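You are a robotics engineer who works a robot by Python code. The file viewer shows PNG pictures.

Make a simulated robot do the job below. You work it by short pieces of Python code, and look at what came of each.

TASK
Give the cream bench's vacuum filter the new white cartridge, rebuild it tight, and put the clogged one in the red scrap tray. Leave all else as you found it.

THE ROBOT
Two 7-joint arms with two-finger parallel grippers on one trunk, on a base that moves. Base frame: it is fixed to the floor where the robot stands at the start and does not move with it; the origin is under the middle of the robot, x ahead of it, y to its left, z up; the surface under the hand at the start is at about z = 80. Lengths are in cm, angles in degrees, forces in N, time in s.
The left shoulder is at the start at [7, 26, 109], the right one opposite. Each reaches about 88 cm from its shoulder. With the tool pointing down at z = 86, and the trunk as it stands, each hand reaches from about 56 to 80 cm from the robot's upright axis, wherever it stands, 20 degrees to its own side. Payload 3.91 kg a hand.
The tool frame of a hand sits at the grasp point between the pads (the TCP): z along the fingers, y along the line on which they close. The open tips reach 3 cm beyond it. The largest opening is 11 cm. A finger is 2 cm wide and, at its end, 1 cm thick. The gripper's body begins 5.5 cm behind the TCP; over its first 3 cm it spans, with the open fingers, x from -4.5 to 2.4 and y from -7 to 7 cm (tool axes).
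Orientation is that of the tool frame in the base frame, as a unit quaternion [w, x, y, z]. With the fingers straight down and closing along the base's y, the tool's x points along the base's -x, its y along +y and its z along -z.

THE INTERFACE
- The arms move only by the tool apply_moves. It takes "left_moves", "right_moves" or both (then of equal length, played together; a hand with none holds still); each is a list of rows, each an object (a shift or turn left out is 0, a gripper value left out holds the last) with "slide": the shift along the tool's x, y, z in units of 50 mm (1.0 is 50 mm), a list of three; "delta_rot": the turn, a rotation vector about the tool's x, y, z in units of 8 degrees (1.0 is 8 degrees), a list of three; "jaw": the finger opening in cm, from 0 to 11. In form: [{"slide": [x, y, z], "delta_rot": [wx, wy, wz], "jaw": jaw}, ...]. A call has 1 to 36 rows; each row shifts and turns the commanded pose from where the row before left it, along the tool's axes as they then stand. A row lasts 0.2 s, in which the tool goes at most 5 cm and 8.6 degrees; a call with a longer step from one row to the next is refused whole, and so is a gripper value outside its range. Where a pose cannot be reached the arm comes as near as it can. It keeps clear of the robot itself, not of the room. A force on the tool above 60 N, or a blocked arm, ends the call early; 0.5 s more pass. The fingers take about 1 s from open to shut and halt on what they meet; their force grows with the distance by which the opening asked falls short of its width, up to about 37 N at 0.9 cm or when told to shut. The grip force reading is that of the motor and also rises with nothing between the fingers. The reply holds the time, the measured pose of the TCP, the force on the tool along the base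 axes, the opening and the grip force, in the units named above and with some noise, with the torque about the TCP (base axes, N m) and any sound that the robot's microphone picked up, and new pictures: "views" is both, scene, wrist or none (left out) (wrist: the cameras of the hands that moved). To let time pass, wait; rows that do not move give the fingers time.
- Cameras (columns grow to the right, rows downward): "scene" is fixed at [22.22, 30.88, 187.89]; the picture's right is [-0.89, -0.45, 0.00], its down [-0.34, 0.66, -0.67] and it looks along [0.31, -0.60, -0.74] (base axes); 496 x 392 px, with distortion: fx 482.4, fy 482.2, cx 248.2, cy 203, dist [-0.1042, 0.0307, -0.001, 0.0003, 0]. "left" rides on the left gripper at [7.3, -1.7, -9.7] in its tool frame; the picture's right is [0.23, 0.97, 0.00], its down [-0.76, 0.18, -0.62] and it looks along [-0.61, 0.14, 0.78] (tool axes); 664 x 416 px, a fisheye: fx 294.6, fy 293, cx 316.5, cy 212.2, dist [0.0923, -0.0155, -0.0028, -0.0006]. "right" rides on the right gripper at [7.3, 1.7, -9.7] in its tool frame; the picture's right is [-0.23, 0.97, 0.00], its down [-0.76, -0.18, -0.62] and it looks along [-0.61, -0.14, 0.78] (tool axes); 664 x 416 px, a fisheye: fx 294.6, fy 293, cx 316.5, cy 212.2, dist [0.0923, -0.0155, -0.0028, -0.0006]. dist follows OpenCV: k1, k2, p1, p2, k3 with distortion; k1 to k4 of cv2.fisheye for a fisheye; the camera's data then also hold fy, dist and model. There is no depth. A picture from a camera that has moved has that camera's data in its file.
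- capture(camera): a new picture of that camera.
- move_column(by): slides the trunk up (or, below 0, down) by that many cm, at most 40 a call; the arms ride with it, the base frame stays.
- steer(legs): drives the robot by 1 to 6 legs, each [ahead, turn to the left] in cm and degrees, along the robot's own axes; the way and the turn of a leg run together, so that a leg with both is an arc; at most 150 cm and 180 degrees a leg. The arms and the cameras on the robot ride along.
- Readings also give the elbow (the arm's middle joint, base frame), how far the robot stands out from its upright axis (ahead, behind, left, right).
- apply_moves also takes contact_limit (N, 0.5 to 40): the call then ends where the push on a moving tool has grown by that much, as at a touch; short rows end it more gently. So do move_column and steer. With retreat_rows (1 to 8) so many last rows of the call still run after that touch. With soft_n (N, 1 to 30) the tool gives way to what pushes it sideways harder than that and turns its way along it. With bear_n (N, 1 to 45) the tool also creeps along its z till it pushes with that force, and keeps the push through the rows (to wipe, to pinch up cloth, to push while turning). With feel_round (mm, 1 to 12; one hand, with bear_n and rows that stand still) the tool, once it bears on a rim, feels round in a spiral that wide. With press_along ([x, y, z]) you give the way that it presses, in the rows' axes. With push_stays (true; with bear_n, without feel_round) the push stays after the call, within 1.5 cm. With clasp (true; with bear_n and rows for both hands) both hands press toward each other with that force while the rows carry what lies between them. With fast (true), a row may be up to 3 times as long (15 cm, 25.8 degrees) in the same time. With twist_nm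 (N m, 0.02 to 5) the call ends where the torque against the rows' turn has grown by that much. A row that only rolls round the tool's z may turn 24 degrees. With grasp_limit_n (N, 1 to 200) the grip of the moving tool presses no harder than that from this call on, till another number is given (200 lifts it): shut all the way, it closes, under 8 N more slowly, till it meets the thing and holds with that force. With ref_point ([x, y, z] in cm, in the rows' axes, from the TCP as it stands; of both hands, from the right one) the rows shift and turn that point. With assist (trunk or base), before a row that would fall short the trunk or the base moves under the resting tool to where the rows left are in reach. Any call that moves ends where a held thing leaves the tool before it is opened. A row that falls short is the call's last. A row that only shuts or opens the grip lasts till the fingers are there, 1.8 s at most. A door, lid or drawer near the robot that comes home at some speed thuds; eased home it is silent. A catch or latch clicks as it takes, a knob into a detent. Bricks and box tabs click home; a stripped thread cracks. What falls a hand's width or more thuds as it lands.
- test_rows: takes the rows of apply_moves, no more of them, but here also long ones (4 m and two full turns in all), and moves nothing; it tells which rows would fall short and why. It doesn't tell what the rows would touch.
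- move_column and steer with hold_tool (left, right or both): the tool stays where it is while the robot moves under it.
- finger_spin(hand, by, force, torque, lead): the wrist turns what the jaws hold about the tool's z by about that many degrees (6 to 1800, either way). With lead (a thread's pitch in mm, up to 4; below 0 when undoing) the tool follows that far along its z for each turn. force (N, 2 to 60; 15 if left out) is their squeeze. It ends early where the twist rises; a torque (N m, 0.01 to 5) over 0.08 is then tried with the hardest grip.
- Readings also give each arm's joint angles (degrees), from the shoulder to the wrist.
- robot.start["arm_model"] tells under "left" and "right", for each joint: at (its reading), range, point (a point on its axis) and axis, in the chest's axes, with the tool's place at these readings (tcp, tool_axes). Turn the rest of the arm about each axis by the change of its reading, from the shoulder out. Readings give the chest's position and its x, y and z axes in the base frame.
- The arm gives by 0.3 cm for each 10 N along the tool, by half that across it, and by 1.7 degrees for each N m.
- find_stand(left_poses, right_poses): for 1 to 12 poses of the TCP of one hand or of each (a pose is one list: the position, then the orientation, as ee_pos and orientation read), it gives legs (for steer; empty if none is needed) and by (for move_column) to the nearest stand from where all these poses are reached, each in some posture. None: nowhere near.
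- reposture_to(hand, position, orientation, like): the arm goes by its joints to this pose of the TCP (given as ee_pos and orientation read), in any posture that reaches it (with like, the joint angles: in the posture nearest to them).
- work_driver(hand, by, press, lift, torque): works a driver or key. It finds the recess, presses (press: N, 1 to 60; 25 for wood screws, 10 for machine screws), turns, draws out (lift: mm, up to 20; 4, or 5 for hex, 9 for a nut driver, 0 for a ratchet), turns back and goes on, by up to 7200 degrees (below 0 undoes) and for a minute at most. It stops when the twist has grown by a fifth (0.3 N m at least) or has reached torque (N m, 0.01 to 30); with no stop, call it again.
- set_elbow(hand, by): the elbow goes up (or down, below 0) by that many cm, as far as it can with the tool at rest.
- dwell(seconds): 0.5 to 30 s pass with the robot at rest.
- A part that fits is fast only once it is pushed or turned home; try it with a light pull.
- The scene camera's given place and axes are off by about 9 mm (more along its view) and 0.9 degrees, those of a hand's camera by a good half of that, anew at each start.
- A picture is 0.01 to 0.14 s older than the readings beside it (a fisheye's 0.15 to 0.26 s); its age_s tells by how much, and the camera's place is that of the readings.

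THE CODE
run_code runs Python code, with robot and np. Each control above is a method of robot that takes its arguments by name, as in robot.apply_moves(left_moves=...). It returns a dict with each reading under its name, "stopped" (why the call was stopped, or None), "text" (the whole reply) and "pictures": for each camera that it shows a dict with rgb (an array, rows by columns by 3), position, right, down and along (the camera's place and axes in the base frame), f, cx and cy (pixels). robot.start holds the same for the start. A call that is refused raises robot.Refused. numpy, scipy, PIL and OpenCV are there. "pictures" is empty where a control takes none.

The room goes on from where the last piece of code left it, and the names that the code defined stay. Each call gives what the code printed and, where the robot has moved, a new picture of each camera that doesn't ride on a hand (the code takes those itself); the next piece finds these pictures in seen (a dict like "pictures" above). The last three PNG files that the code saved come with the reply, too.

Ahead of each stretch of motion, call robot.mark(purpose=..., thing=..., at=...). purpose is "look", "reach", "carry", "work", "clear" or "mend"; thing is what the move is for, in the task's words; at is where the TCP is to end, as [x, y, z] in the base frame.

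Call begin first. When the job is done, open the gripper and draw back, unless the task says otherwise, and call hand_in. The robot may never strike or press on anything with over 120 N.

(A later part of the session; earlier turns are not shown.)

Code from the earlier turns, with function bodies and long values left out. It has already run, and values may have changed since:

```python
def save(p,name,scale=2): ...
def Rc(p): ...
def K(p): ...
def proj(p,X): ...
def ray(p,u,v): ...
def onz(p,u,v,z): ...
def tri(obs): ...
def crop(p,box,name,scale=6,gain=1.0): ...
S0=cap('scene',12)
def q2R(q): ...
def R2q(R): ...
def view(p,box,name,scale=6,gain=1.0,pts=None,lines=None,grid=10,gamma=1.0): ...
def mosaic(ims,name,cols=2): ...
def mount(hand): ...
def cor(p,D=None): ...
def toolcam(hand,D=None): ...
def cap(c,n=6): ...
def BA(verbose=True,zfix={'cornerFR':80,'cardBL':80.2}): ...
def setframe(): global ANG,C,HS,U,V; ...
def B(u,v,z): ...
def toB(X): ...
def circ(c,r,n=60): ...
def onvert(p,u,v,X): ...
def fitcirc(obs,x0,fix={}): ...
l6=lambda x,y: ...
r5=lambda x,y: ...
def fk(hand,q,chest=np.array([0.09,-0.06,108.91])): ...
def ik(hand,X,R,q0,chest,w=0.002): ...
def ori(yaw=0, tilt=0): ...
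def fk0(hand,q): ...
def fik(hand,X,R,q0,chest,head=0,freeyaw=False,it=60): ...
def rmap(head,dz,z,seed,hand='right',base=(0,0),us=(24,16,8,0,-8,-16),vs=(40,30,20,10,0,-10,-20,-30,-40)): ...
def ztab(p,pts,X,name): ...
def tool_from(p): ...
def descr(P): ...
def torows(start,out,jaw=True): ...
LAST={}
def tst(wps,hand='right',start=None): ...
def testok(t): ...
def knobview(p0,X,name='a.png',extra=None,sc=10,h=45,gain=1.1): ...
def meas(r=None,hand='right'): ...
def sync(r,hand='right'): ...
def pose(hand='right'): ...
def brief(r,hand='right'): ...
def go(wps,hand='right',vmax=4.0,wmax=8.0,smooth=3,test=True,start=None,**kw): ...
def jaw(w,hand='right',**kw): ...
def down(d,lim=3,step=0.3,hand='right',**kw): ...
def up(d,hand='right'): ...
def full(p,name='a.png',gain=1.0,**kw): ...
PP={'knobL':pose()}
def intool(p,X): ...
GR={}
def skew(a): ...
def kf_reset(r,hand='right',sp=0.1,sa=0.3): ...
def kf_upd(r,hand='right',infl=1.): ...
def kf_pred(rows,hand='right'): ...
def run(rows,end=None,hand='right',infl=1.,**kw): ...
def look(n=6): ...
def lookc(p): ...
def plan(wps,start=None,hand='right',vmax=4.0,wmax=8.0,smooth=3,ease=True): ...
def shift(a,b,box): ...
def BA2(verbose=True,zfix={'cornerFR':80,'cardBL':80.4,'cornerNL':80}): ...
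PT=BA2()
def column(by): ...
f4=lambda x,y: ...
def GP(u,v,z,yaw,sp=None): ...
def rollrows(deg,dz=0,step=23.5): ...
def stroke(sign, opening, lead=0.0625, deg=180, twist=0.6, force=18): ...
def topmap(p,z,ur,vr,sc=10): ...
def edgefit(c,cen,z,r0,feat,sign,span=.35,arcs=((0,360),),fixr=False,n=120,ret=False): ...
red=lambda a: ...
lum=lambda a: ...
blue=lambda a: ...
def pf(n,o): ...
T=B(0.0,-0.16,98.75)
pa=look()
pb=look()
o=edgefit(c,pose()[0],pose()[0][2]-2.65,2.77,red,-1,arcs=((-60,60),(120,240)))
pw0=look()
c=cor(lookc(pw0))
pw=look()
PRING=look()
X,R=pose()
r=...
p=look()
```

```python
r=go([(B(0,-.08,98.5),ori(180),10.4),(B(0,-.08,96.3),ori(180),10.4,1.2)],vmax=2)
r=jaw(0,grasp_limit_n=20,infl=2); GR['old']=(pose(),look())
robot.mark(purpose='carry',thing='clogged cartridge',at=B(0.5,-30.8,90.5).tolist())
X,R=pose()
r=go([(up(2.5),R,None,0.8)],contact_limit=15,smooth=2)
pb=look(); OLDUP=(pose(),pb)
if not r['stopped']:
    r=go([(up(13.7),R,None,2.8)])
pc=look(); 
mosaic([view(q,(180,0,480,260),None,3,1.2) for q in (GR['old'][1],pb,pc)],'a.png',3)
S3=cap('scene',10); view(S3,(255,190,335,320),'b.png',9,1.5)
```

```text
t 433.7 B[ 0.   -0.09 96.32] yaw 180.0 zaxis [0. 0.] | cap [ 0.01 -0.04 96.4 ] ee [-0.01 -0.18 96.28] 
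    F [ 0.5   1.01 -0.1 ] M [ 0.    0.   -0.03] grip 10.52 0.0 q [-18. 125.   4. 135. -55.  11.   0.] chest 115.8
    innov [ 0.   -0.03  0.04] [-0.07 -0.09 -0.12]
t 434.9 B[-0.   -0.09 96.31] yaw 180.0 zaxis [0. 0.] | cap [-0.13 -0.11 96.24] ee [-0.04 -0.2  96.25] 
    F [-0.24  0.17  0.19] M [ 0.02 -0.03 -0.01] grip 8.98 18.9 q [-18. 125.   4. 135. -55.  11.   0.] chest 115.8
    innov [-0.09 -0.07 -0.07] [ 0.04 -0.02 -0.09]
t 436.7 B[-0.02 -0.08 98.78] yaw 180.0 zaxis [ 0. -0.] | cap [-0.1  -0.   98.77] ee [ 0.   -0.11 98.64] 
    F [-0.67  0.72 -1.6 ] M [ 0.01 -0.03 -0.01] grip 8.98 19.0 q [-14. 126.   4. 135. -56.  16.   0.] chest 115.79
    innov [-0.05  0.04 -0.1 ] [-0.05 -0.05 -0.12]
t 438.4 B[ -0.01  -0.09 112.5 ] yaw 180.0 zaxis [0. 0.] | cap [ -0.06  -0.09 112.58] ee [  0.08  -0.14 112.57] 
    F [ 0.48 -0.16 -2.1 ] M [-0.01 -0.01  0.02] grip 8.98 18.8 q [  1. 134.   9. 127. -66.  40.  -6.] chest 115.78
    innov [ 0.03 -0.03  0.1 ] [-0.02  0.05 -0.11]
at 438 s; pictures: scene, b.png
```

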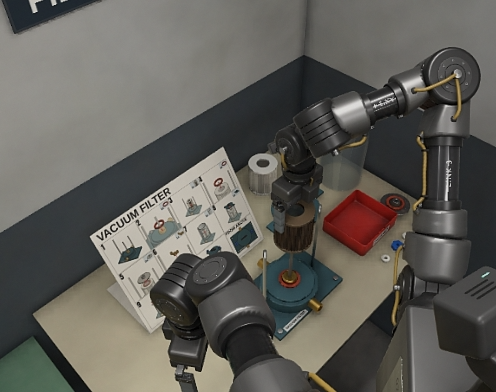

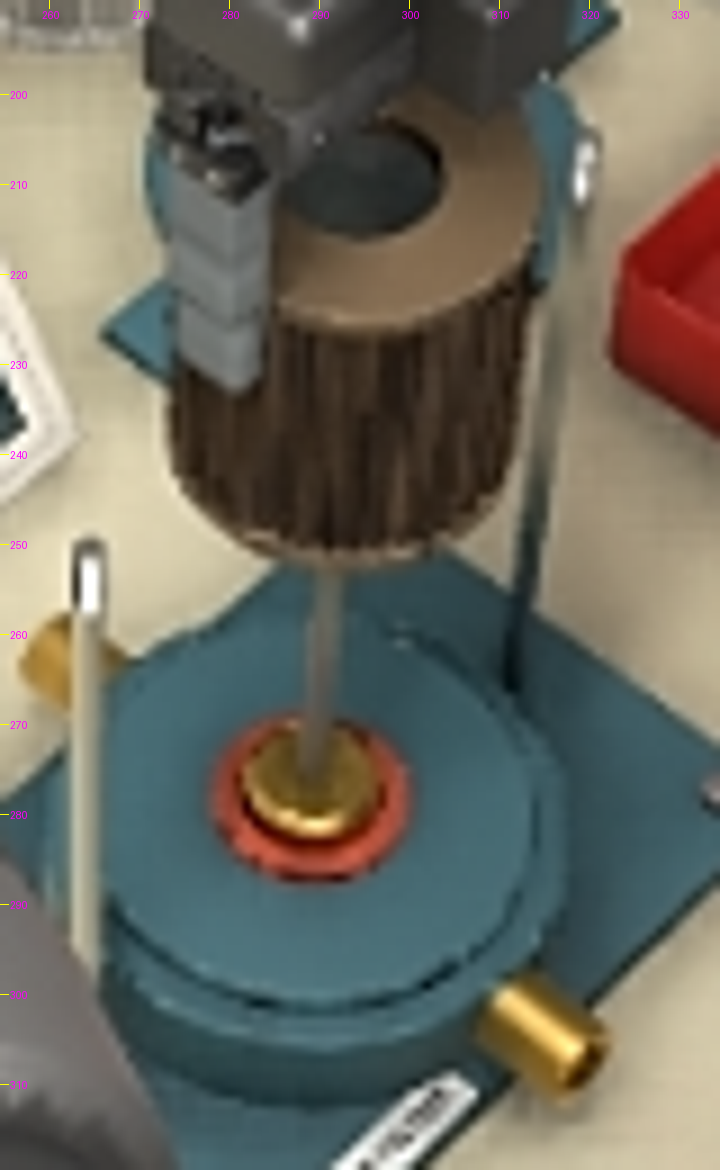

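```python
r=go([(B(7.5,-2,113),ori(180)),(B(8,-13,112),ori(180)),(B(2,-28,105),ori(180)),(B(0.6,-30.8,99),ori(180)),(B(0.6,-30.8,94),ori(180)),(B(0.6,-30.8,91.5),ori(180),None,1.5)],vmax=3.6)
r=down(2.0,3,0.25)
pw=look()
robot.mark(purpose='clear',thing='clogged cartridge',at=up(6).tolist())
r=jaw(10.6); pw2=look()
mosaic([view(q,(120,0,540,290),None,2,1.2,grid=50) for q in (pw,pw2)],'b.png')
S3=cap('scene',10)
```

```text
t 442.3 B[  0.63 -30.79  91.51] yaw -180.0 zaxis [ 0. -0.] | cap [  0.6  -30.69  91.53] ee [  0.76 -30.8   91.58] 
    F [-0.51  0.57 -1.4 ] M [0.05 0.04 0.01] grip 8.98 18.6 q [ 34. 120. -69. 104. -54.  17. -61.] chest 115.62
    innov [0.08 0.06 0.05] [ 0.08 -0.03 -0.1 ]
t 443.9 B[  0.67 -30.82  90.69] yaw -180.0 zaxis [ 0. -0.] | cap [  0.69 -30.89  90.73] ee [  0.81 -30.84  90.65] 
    F [-0.28 -0.1  -1.6 ] M [-0.01 -0.03 -0.04] grip 8.98 18.4 q [ 34. 119. -70. 104. -54.  16. -61.] chest 115.62
   >> stopped in row 5 (right hand): the force on the tool changed by as much as was asked; the commanded pose now lies on the row's line, as far along as the tool got ["stopped in row 5 (right hand): the force on the tool changed by as much as was asked; the commanded pose now lies on the row's line, as far along as the tool got"]
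    innov [ 0.13 -0.08  0.43] [-0.06 -0.01 -0.08]
t 444.4 B[  0.65 -30.81  90.71] yaw -180.0 zaxis [ 0. -0.] | cap [  0.64 -30.75  90.67] ee [  0.55 -30.84  90.78] 
    F [-0.19 -0.19 -0.35] M [-0.01 -0.03  0.  ] grip 10.59 0.1 q [ 34. 119. -70. 104. -53.  16. -61.] chest 115.62
    innov [-0.08  0.02  0.03] [ 0.05 -0.09 -0.11]
at 444 s; pictures: scene, b.png
```

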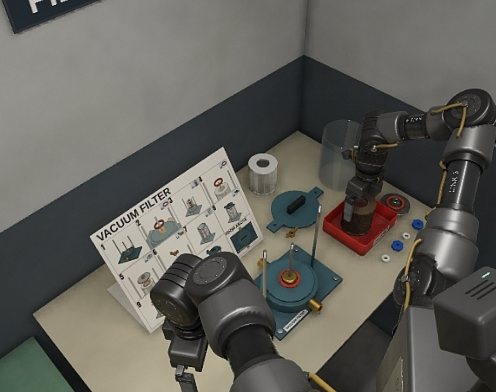

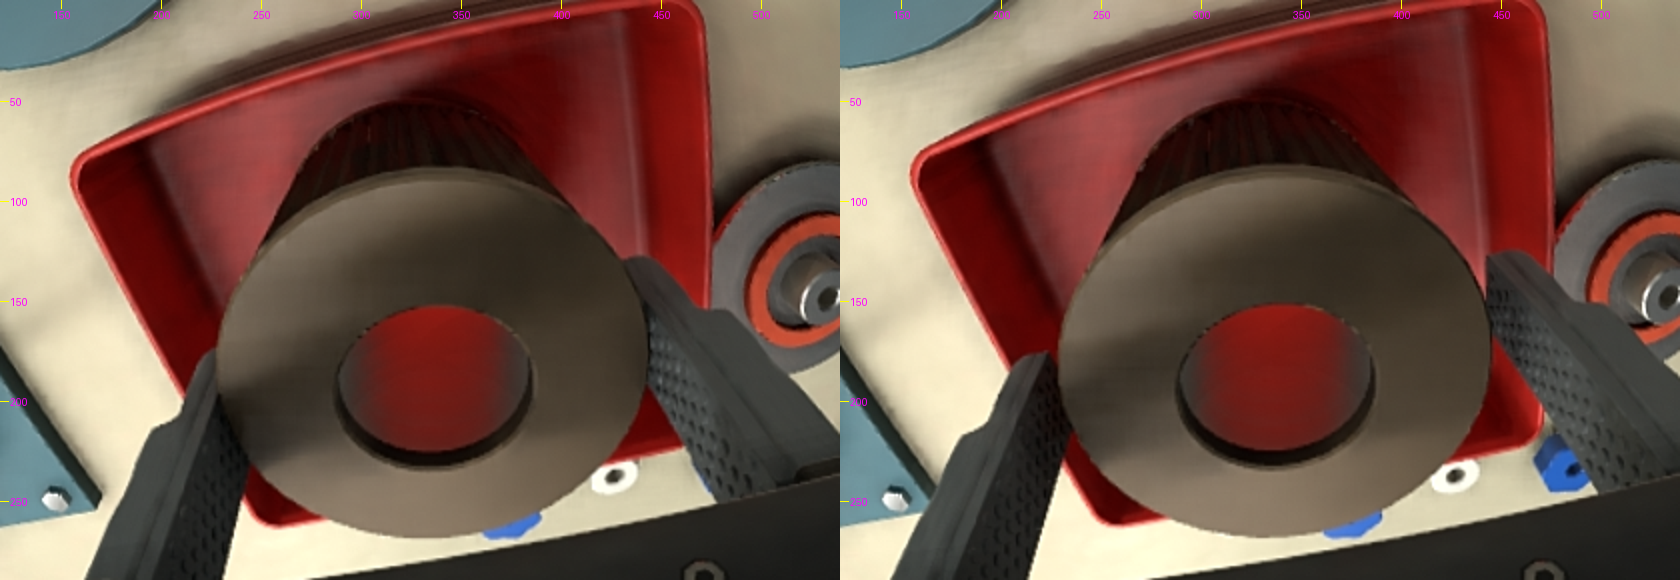

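```python
NEW=toB(PT['cart']); print(NEW)
qn=np.array(LAST['r']['right_joint angles'])
for cz in (100,103,106,109):
    ch=np.array([0.05,-0.05,cz])
    for tl in (0,-6,-10,-15):
        row=[]
        for b,yw in [((NEW[0],NEW[1],89.5),165),((NEW[0],NEW[1],95),165),((0,0,112.5),180),((0,0,95.5),180),((0,0,112.5),215),((0,0,95.5),215),((0,0,112.5),150),((0,0,95.5),150)]:
            q,e,m=fik('right',B(*b),ori(yw,tl),qn,ch,15.7,False,60); row.append('%3d'%m if e<.15 else '  .')
        print(cz,'%4d'%tl,' '.join(row))
```

```text
[ 32.16 -23.73  89.68]
100    0   .   .   .  13   .  13   .  13
100   -6   9   9   .  11   .  12   .  12
100  -10  14  14   0   8   1  10   .   9
100  -15  18  14   0   5   4   7   .   6
103    0   .   .   0  13   0  13   0  13
103   -6   7  10   1   8   2   9   0   9
103  -10  12  15   2   6   5   7   0   6
103  -15  16  16   3   2   7   4   0   3
106    0   .   .   3  11   3  11   3  11
106   -6   5   9   4   6   6   7   3   7
106  -10   9  13   5   4   8   5   2   4
106  -15  13  17   6   0  10   2   2   1
109    0   .   .   6   9   6   9   6   9
109   -6   1   7   7   5   9   6   6   6
109  -10   6  11   8   2  11   4   5   3
109  -15  10  15   9   .  13   1   5   0
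at 444 s; pictures: none, as the robot has not moved
```

```python
TL=-8
def CP(u,v,z,yaw,jw=None,sp=None):
    # pose whose pad middle (tool z=+1.7) lies on the vertical axis through u,v; z is the TCP's height
    R=ori(yaw,TL); X=B(u,v,z); d=R[:,2]*1.7; X=X-np.array([d[0],d[1],0])
    return (X,R,jw,sp) if sp else (X,R,jw)
robot.mark(purpose='reach',thing='new white cartridge',at=CP(NEW[0],NEW[1],90.3,160)[0].tolist())
X,R=pose()
r=go([(up(5.5),R,None,2.2),(B(6,-29,103),ori(175,-2),10.8),CP(22,-25,105.5,162,11)],smooth=3)
r=column(-8.8)
t=tst([CP(NEW[0],NEW[1],96,160)[:2],CP(NEW[0],NEW[1],90.3,160)[:2],CP(NEW[0],NEW[1],96,160)[:2],CP(15,-10,112.5,175)[:2],CP(0,0,112.5,180)[:2],CP(0,0,96,180)[:2]])
p=look(); PN0=p; c=cor(lookc(p)); full(p,lines=[proj(c,circ(B(NEW[0],NEW[1],z),4.5)) for z in (80,90)])
```

```text
t 447.1 B[ 21.82 -24.9  105.49] yaw 162.0 zaxis [ 0.13 -0.04] | cap [ 21.93 -24.83 105.52] ee [ 21.9  -24.87 105.46] 
    F [0.35 0.22 0.1 ] M [ 0.02 -0.   -0.02] grip 10.9 0.2 q [-21. 123. -12.  65. -62.  38. -47.] chest 115.62
    innov [ 0.14  0.07 -0.01] [-0.11  0.19 -0.1 ]
t 448.8 B[ 21.81 -24.91  96.69] yaw 162.0 zaxis [ 0.13 -0.04] | cap [ 21.75 -24.89  96.64] ee [ 21.85 -24.98  96.75] 
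    F [-0.98 -0.23  0.  ] M [ 0.02  0.04 -0.01] grip 10.9 0.2 q [-20. 123. -12.  65. -63.  37. -47.] chest 107.11
{'stopped': None, 'text': 'every row is in reach', 'every row is in reach': ''}
at 449 s; pictures: scene, a.png
```

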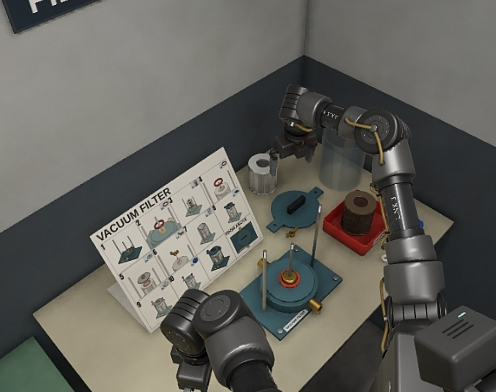

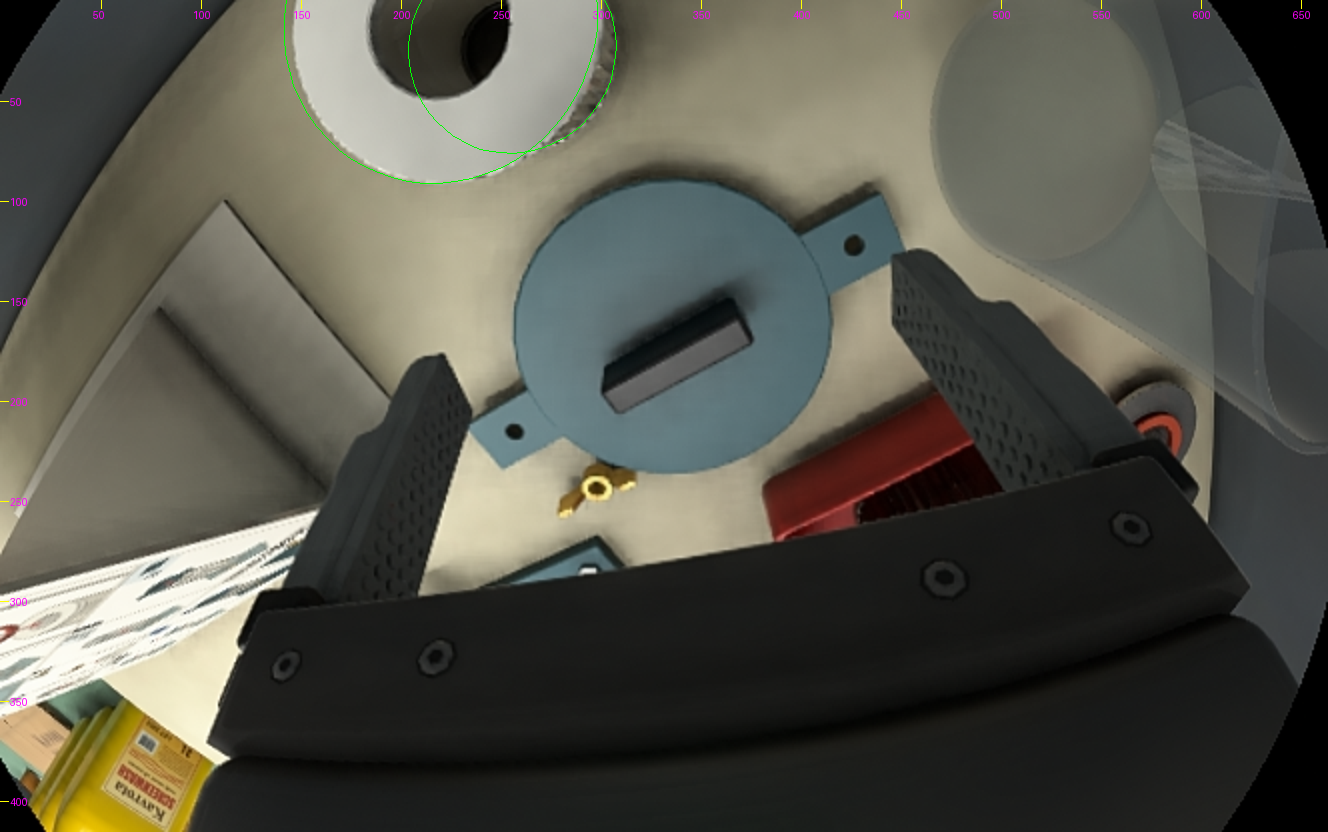

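```python
c=cor(lookc(PN0))
for z in (89.7,90.0):
    o=edgefit(c,B(NEW[0],NEW[1],0),z,4.45,lambda a:a[...,2],-1,arcs=((95,240),)); pf('out',o)
    o2=edgefit(c,B(NEW[0],NEW[1],0),z,2.0,lum,1,arcs=((95,240),)); pf('in',o2)
N=toB(o[0])
r=go([CP(N[0]-2,N[1],96.3,160),CP(N[0],N[1],95.5,160,None,2),CP(N[0],N[1],94,160,None,1.2)],vmax=3)
p=look(); PN1=p; c=cor(lookc(p))
for z in (89.7,90.0):
    o=edgefit(c,B(N[0],N[1],0),z,4.45,lambda a:a[...,2],-1,arcs=((0,360),)); pf('out',o)
    o2=edgefit(c,B(N[0],N[1],0),z,2.0,lum,1); pf('in',o2)
full(p,lines=[proj(c,circ(o[0],o[1]))])
```

```text
out [ 32.07 -23.8   89.7 ] r 4.52 res 0.013 n 49
in [ 32.04 -23.74  89.7 ] r 2.04 res 0.015 n 49
out [ 31.98 -23.86  90.  ] r 4.44 res 0.012 n 49
in [ 31.95 -23.81  90.  ] r 2.01 res 0.015 n 49
t 451.1 B[ 31.75 -23.78  93.98] yaw 160.0 zaxis [ 0.13 -0.05] | cap [ 31.73 -23.8   93.94] ee [ 31.71 -23.75  94.  ] 
    F [-0.06 -0.76 -0.6 ] M [-0.01  0.01  0.02] grip 10.9 0.0 q [-59. 130. -11.  31. -36.  67. -31.] chest 106.98
    innov [-0.04  0.01 -0.03] [-0.03  0.06  0.16]
out [ 31.79 -23.79  89.7 ] r 4.54 res 0.079 n 116
in [ 31.64 -23.78  89.7 ] r 2.06 res 0.071 n 94
out [ 31.95 -23.73  90.  ] r 4.47 res 0.081 n 117
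in [ 31.73 -23.78  90.  ] r 2.04 res 0.073 n 97
at 451 s; pictures: scene, a.png
```

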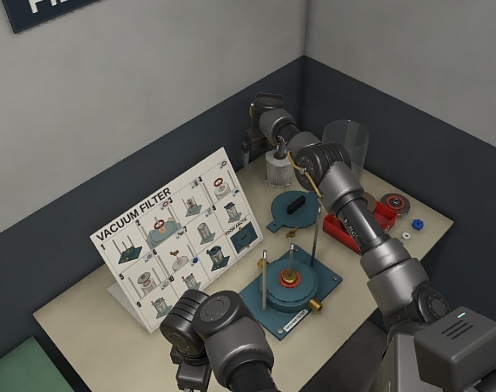

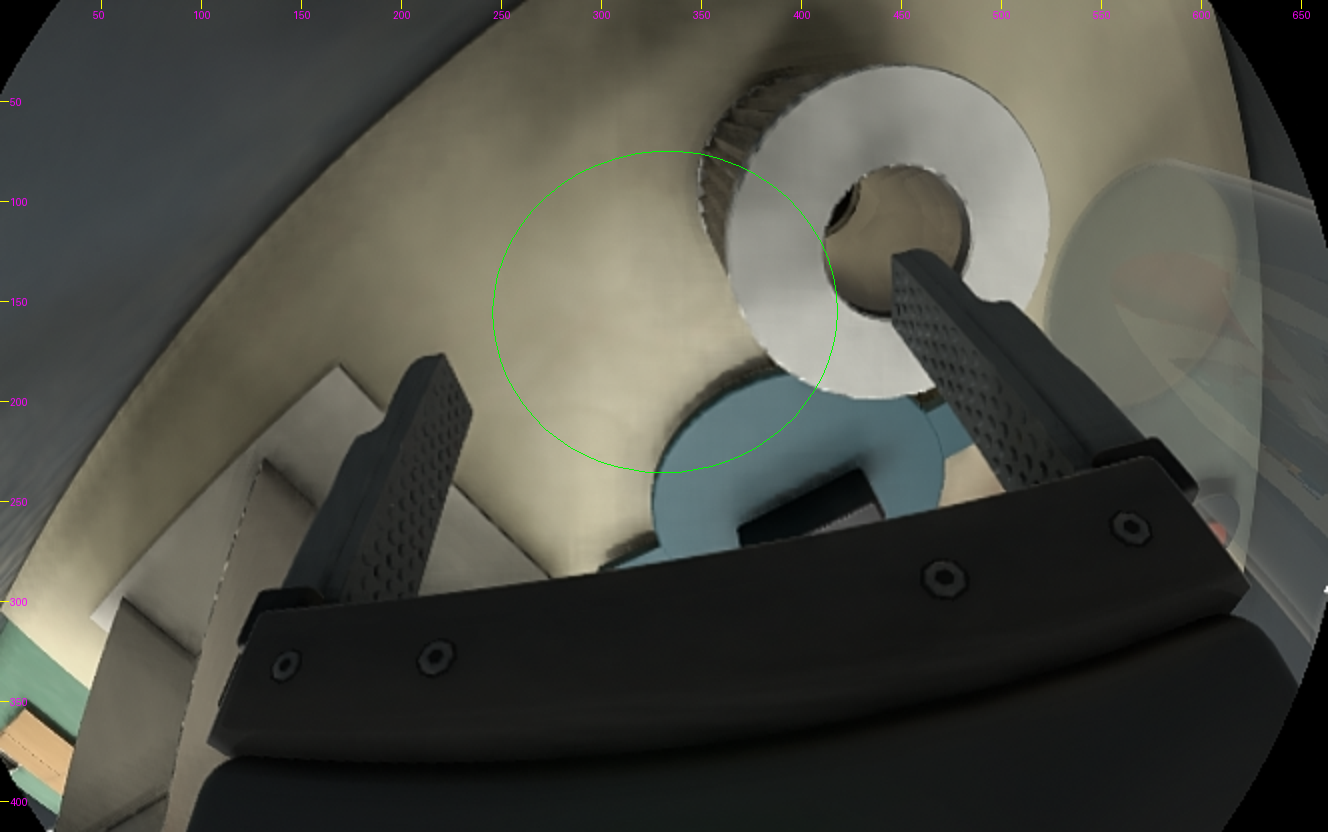

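```python
print(LAST['r']['text'][-300:])
p=look(); PN1=p; c=cor(lookc(p))
g=onz(c,447,120,89.85); print(toB(g))
for z in (89.7,90.0):
    o=edgefit(c,g,z,4.45,lambda a:a[...,2],-1,span=.5,arcs=((-90,170),)); pf('out',o)
    o2=edgefit(c,g,z,2.0,lum,1,arcs=((-90,120),)); pf('in',o2)
full(p,lines=[proj(c,circ(o[0],o[1])),proj(c,circ([*o[0][:2],80.2],o[1]))])
S4=cap('scene',10); mosaic([view(q,(220,90,440,340),None,4,1.3,grid=20) for q in (S3,S4)],'b.png')
```

```text
low a turn about the tool's z of: [210.0, -210.0]
trunk travel left (down, up): [-58.0, 36.0]
robot x, y, heading: [0.03, -0.57, 15.4]
stands out: [52.6, 28.4, 32.9, 91.1]
chest position: [-0.02, 0.01, 106.98]
chest axes: [[0.9628, 0.2702, -0.0001], [-0.2702, 0.9628, 0.0004], [0.0002, -0.0004, 1.0]]
[ 30.88 -29.92  89.85]
out [ 30.63 -30.02  89.7 ] r 4.46 res 0.018 n 82
in [ 30.64 -30.01  89.7 ] r 2.05 res 0.010 n 71
out [ 30.76 -29.94  90.  ] r 4.37 res 0.019 n 82
in [ 30.77 -29.94  90.  ] r 2.01 res 0.010 n 71
at 451 s; pictures: a.png, b.png
```

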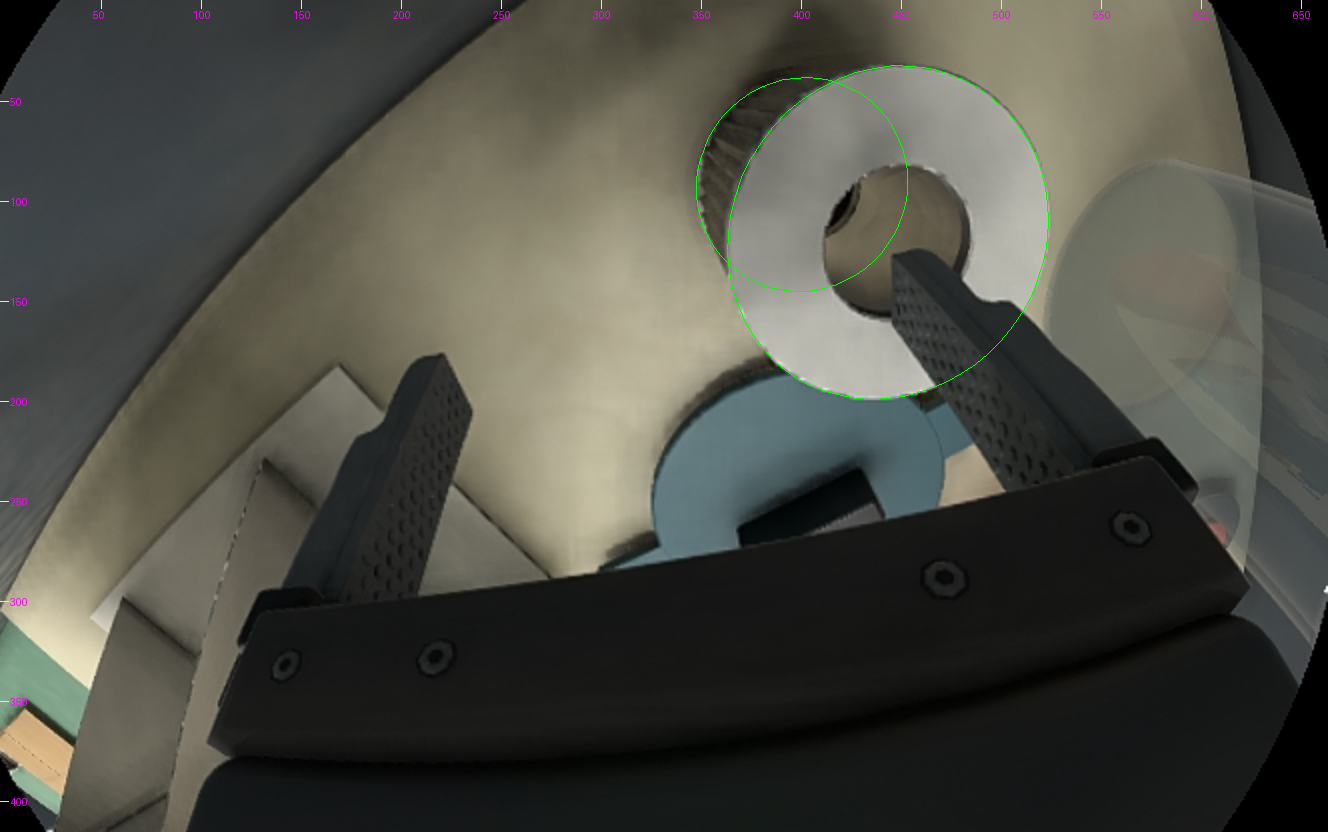

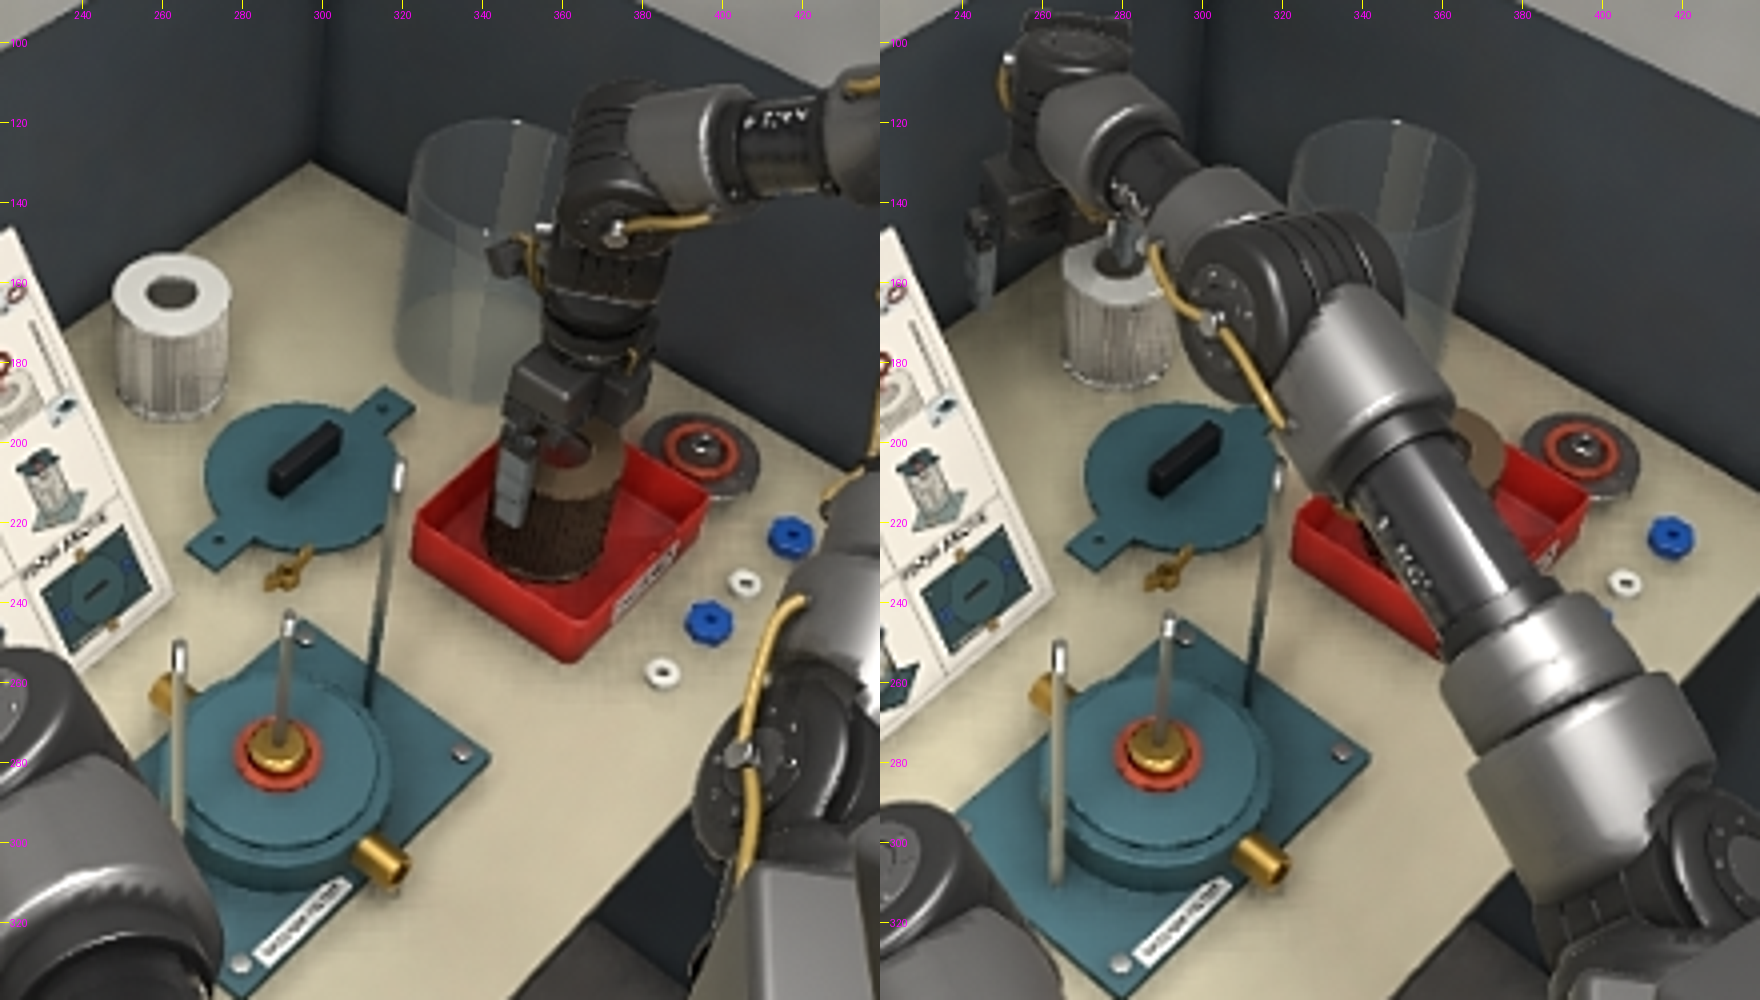

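```python
N=np.array([30.66,-30.0]); 
for TL in (-8,-10,-12):
    print(TL); t=tst([CP(N[0],N[1],95,155)[:2],CP(N[0],N[1],90.2,155)[:2],CP(N[0],N[1],96,155)[:2],CP(15,-12,112.5,175)[:2],CP(0,0,112.5,190)[:2],CP(0,0,96,190)[:2]])
    qn=np.array(LAST['r']['right_joint angles'])
    for w in (CP(N[0],N[1],90.2,155),CP(0,0,96,190),CP(0,0,112.5,190)):
        q,e,m=fik('right',w[0],w[1],qn,np.array([0.05,-0.05,107]),15.7,False,70); print('   ',np.round(q),round(e,2),round(m))
```

```text
-8
{'stopped': None, 'text': 'every row is in reach', 'every row is in reach': ''}
    [-59. 123. -25.  33.  -4.  65.  -4.] 0.0 7
    [ -1. 128.   5. 139. -60.  18.  -7.] 0.0 5
    [  9. 140.  13. 122. -72.  46. -21.] 0.0 7
-10
{'stopped': None, 'text': 'every row is in reach', 'every row is in reach': ''}
    [-55. 124. -23.  38. -13.  60. -12.] 0.0 11
    [ -0. 128.   4. 141. -59.  16.  -6.] 0.0 3
    [ 11. 139.  14. 123. -71.  45. -20.] 0.0 8
-12
{'stopped': None, 'text': 'every row is in reach', 'every row is in reach': ''}
    [-53. 124. -20.  41. -21.  55. -19.] 0.0 13
    [  1. 128.   4. 142. -59.  14.  -5.] 0.0 2
    [ 12. 139.  14. 125. -71.  43. -19.] 0.0 8
at 451 s; pictures: scene
```

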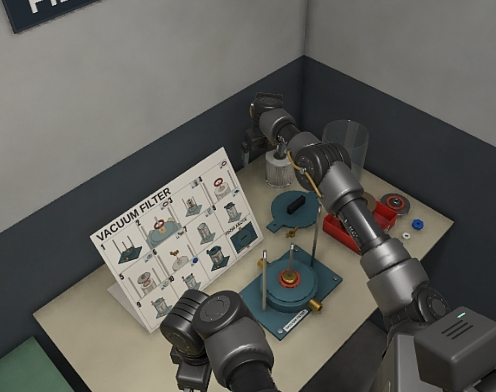

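```python
TL=-8
robot.mark(purpose='reach',thing='new white cartridge',at=CP(N[0],N[1],90.2,155)[0].tolist())
r=go([CP(31.6,-25,95,159,None,1.5),CP(N[0],N[1],95,155,None,2),CP(N[0],N[1],94,155,None,1)],vmax=2)
p=look(); PN1=p; c=cor(lookc(p))
for z in (89.7,90.0):
    o=edgefit(c,B(N[0],N[1],0),z,4.45,lambda a:a[...,2],-1,arcs=((0,360),)); pf('out',o)
    o2=edgefit(c,B(N[0],N[1],0),z,2.0,lum,1); pf('in',o2)
full(p,lines=[proj(c,circ(o[0],o[1]))])
```

```text
t 453.0 B[ 30.45 -29.9   93.97] yaw 155.0 zaxis [ 0.13 -0.06] | cap [ 30.39 -29.82  93.85] ee [ 30.53 -29.99  93.97] 
    F [-0.19  0.57  0.2 ] M [ 0.02  0.02 -0.04] grip 10.9 0.1 q [-59. 124. -20.  26. -20.  72. -19.] chest 106.99
    innov [ 0.01 -0.   -0.09] [0.14 0.27 0.32]
out [ 30.73 -29.93  89.7 ] r 4.45 res 0.011 n 111
in [ 30.77 -29.95  89.7 ] r 2.02 res 0.014 n 120
out [ 30.82 -29.99  90.  ] r 4.36 res 0.011 n 111
in [ 30.86 -30.01  90.  ] r 1.98 res 0.014 n 120
at 453 s; pictures: scene, a.png
```

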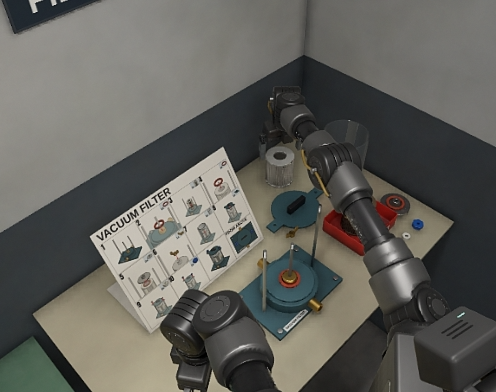

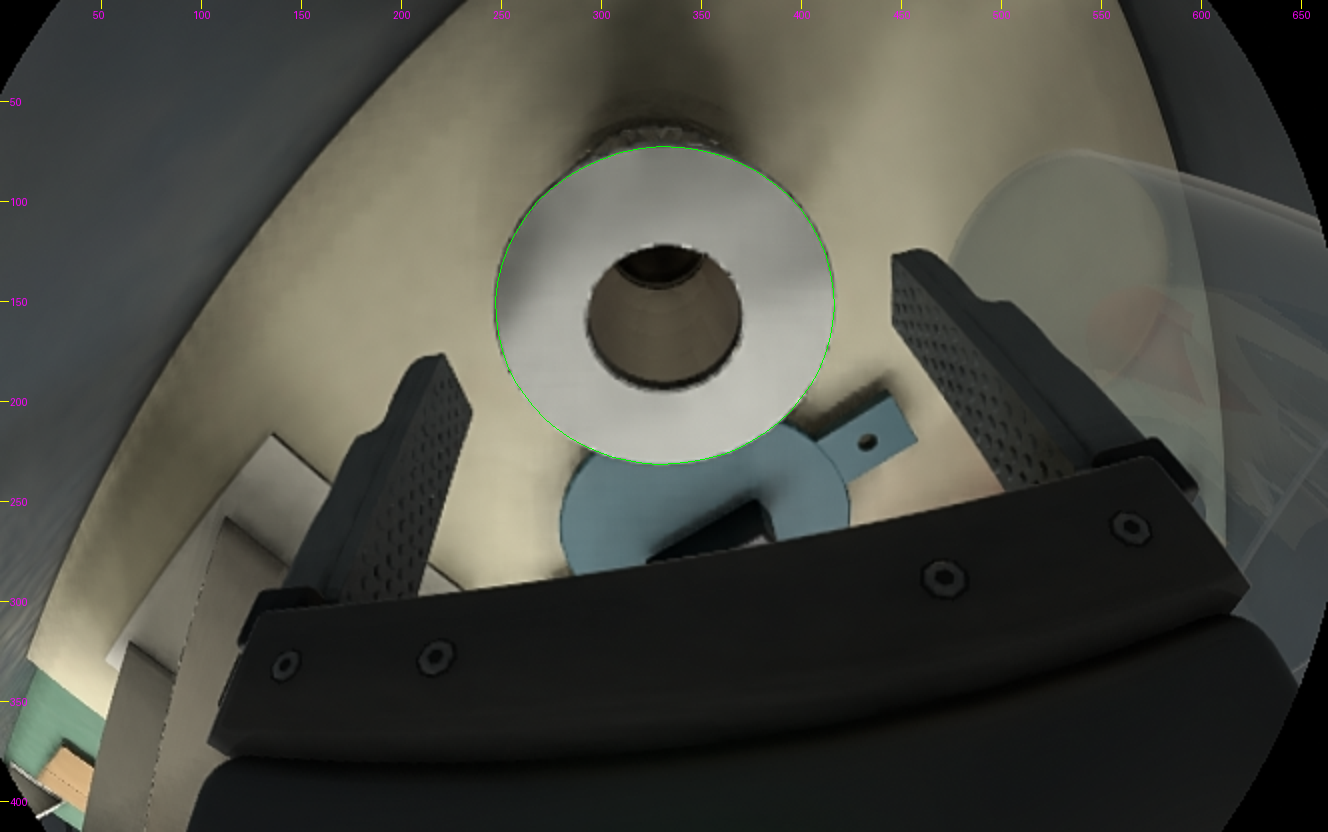

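```python
N=np.array([30.72,-29.93])
r=go([CP(N[0],N[1],91.5,155,10.6,1.5),CP(N[0],N[1],89.9,155,10.4,1)],vmax=2)
pa=look()
r=jaw(0,grasp_limit_n=22,infl=2); GR['new']=(pose(),look())
c=cor(lookc(GR['new'][1]))
for z in (89.5,89.7):
    o=edgefit(c,B(N[0],N[1],0),z,4.45,lambda a:a[...,2],-1,arcs=((-80,30),(120,200))); pf('out',o)
    o2=edgefit(c,B(N[0],N[1],0),z,2.0,lum,1); pf('in',o2)
mosaic([view(q,(170,40,500,300),None,3,1.2,grid=20) for q in (pa,GR['new'][1])],'a.png')
```

```text
t 454.6 B[ 30.51 -29.82  89.89] yaw 155.0 zaxis [ 0.12 -0.06] | cap [ 30.47 -29.73  89.84] ee [ 30.58 -29.84  89.88] 
    F [ 0.89 -0.12  0.4 ] M [0.01 0.   0.  ] grip 10.47 0.2 q [-63. 123. -16.  28. -19.  67. -17.] chest 106.99
    innov [ 0.02  0.05 -0.04] [ 0.14  0.4  -0.21]
t 455.7 B[ 30.51 -29.81  89.89] yaw 155.0 zaxis [ 0.12 -0.06] | cap [ 30.44 -29.71  89.8 ] ee [ 30.56 -29.75  89.98] 
    F [0.07 0.18 0.12] M [-0.02  0.03  0.03] grip 8.7 21.2 q [-62. 123. -16.  30. -20.  66. -18.] chest 106.99
    innov [-0.01  0.09  0.  ] [-0.15  0.14 -0.18]
out [ 30.57 -29.81  89.5 ] r 4.59 res 0.011 n 62
in [ 30.56 -29.78  89.5 ] r 2.13 res 0.023 n 118
out [ 30.66 -29.86  89.7 ] r 4.51 res 0.012 n 62
in [ 30.65 -29.83  89.7 ] r 2.09 res 0.023 n 119
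at 456 s; pictures: scene, a.png
```

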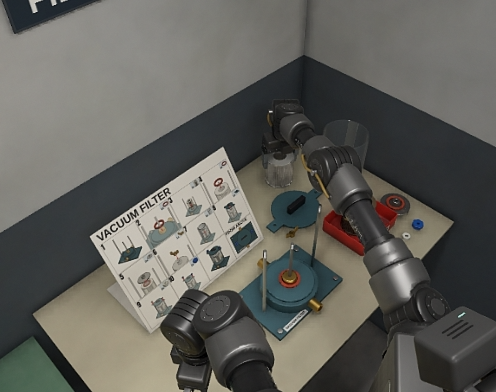

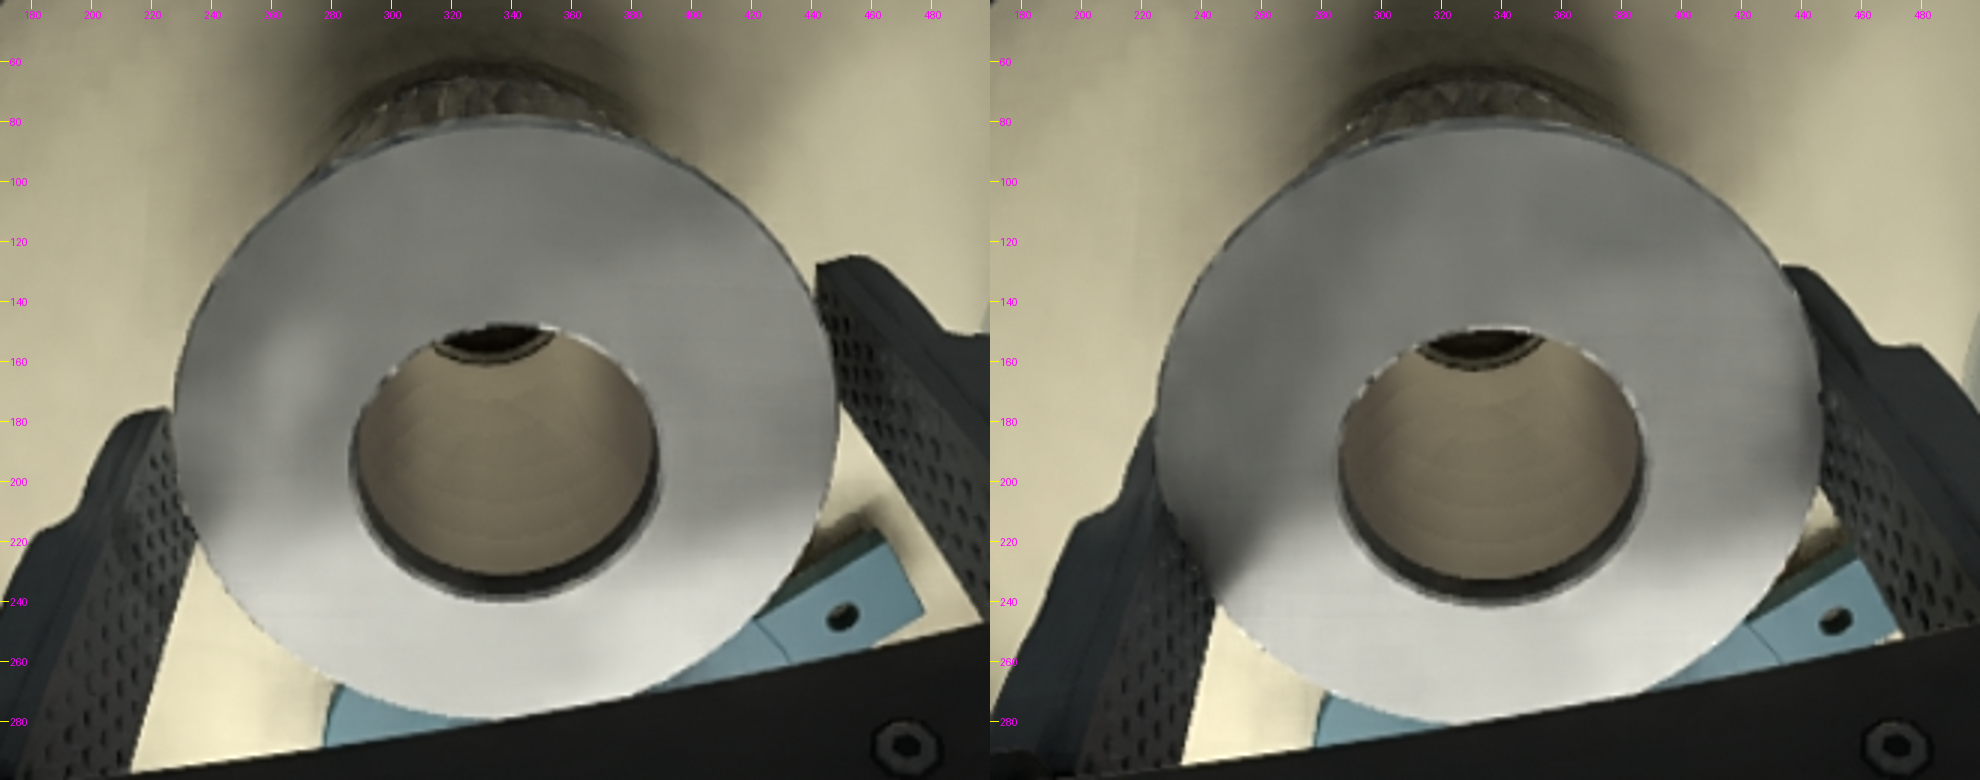

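```python
X,R=pose(); OFF=R.T@(B(30.68,-29.86,89.75)-X); AX=R.T@np.array([0,0,1.]); print(OFF,AX)
def NP(u,v,ztop,yaw,sp=None):
    R=ori(yaw,TL); X=B(u,v,ztop)-R@OFF
    return (X,R,None,sp) if sp else (X,R,None)
robot.mark(purpose='carry',thing='new white cartridge',at=NP(0,-.1,95.9,185)[0].tolist())
r=go([NP(30.3,-29.7,93,155,1.5),NP(26,-25,101,160),NP(15,-11,112,175),NP(8,-1.5,112.6,183),NP(0,-.1,112.6,185,2.5),NP(0,-.1,109,185,2)],vmax=3.6)
S4=cap('scene',10); Sc=cor(S0)
p=look(); c=cor(lookc(p)); view(S4,(255,170,335,310),'b.png',8,1.5,lines=[proj(Sc,circ(B(0,-.1,z),4.5)) for z in (109,99.3)]); full(p)
```

```text
[ 0.15 -0.03  0.16] [ 0.14  0.   -0.99]
t 460.5 B[ -0.19  -0.16 109.14] yaw -175.0 zaxis [0.14 0.01] | cap [ -0.33  -0.22 109.2 ] ee [ -0.09  -0.14 109.09] 
    F [ 0.95  0.32 -0.7 ] M [ 0.01 -0.03  0.03] grip 8.7 21.2 q [  9. 138.  12. 127. -69.  41. -12.] chest 106.95
    innov [-0.04 -0.04  0.01] [ 0.09 -0.14 -0.25]
at 461 s; pictures: scene, b.png, a.png
```

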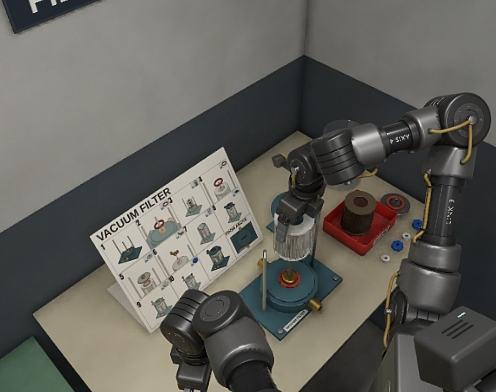

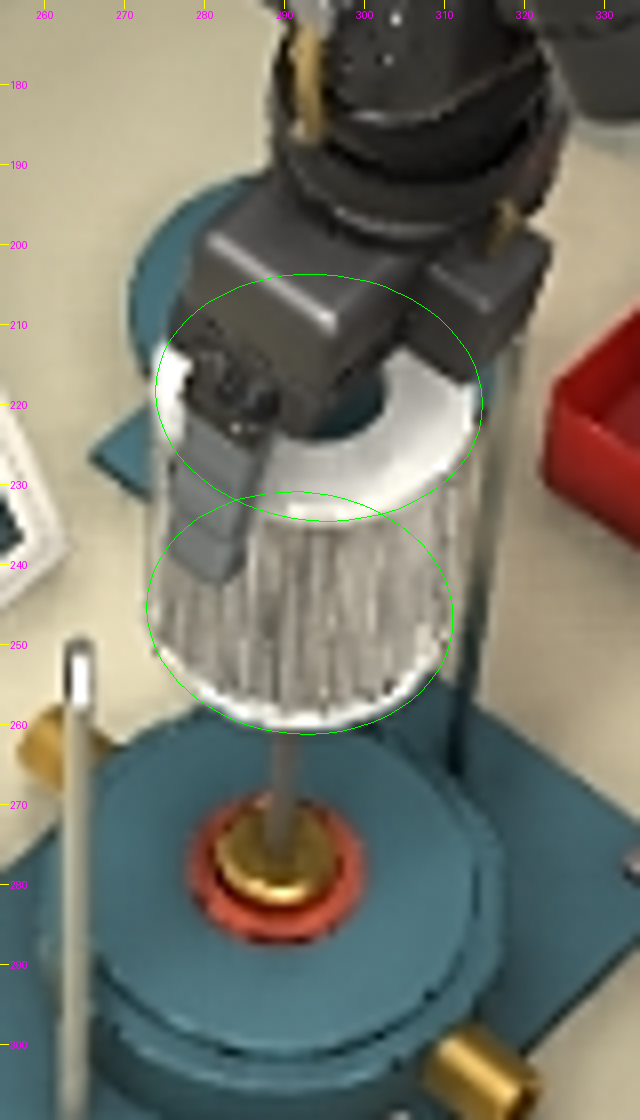

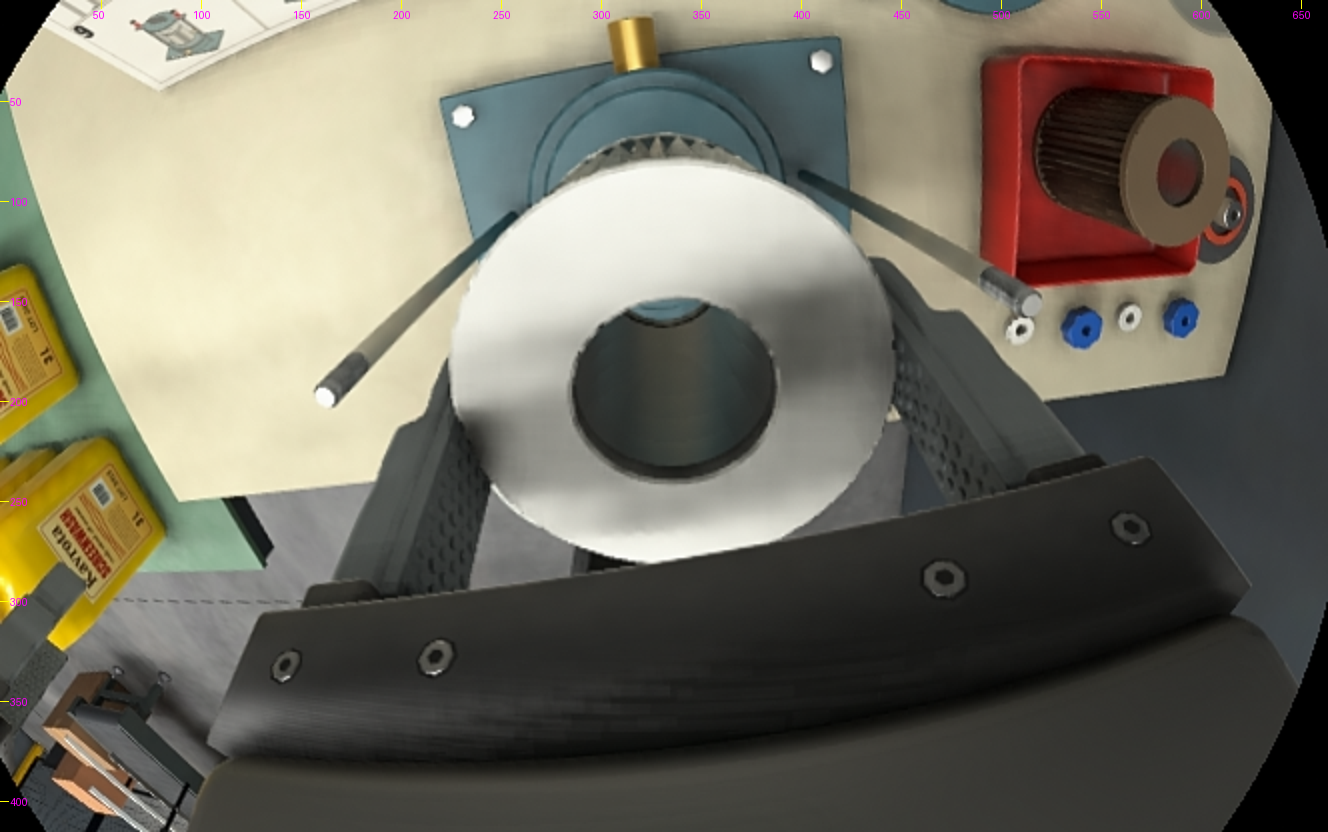

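```python
r=go([NP(0,-.1,101,185,2.5),NP(0,-.1,98.3,185,1.2)])
p=look(); PN2=p; c=cor(lookc(p)); 
o2=edgefit(c,B(0,-.1,0),98.3,2.05,lum,1); pf('bore',o2)
o=edgefit(c,B(0,-.1,0),98.3,4.5,lambda a:a[...,2],-1,arcs=((-50,50),(150,210))); pf('out',o)
S4=cap('scene',10)
mosaic([view(p,(230,30,440,270),None,4,1.0,lines=[proj(c,circ(B(0,-.1,z),r_)) for z,r_ in ((100.15,.3),(88.6,4.5),(88.6,2.0),(85.7,6.35))]),view(S4,(255,200,335,310),None,8,1.5,lines=[proj(Sc,circ(B(0,-.1,z),4.5)) for z in (88.6,)])],'a.png')
```

```text
t 462.7 B[-0.18 -0.16 98.42] yaw -175.0 zaxis [0.14 0.01] | cap [-0.2  -0.15 98.43] ee [-0.2  -0.18 98.34] 
    F [ 0.32  0.   -1.  ] M [0.01 0.   0.02] grip 8.7 21.3 q [  1. 128.   8. 138. -64.  23.  -3.] chest 106.95
    innov [-0.03 -0.02 -0.05] [ 0.13 -0.11  0.29]
bore [ 0.01 -0.07 98.3 ] r 2.08 res 0.029 n 120
out [ 0.07 -0.12 98.3 ] r 4.52 res 0.014 n 54
at 463 s; pictures: scene, a.png
```

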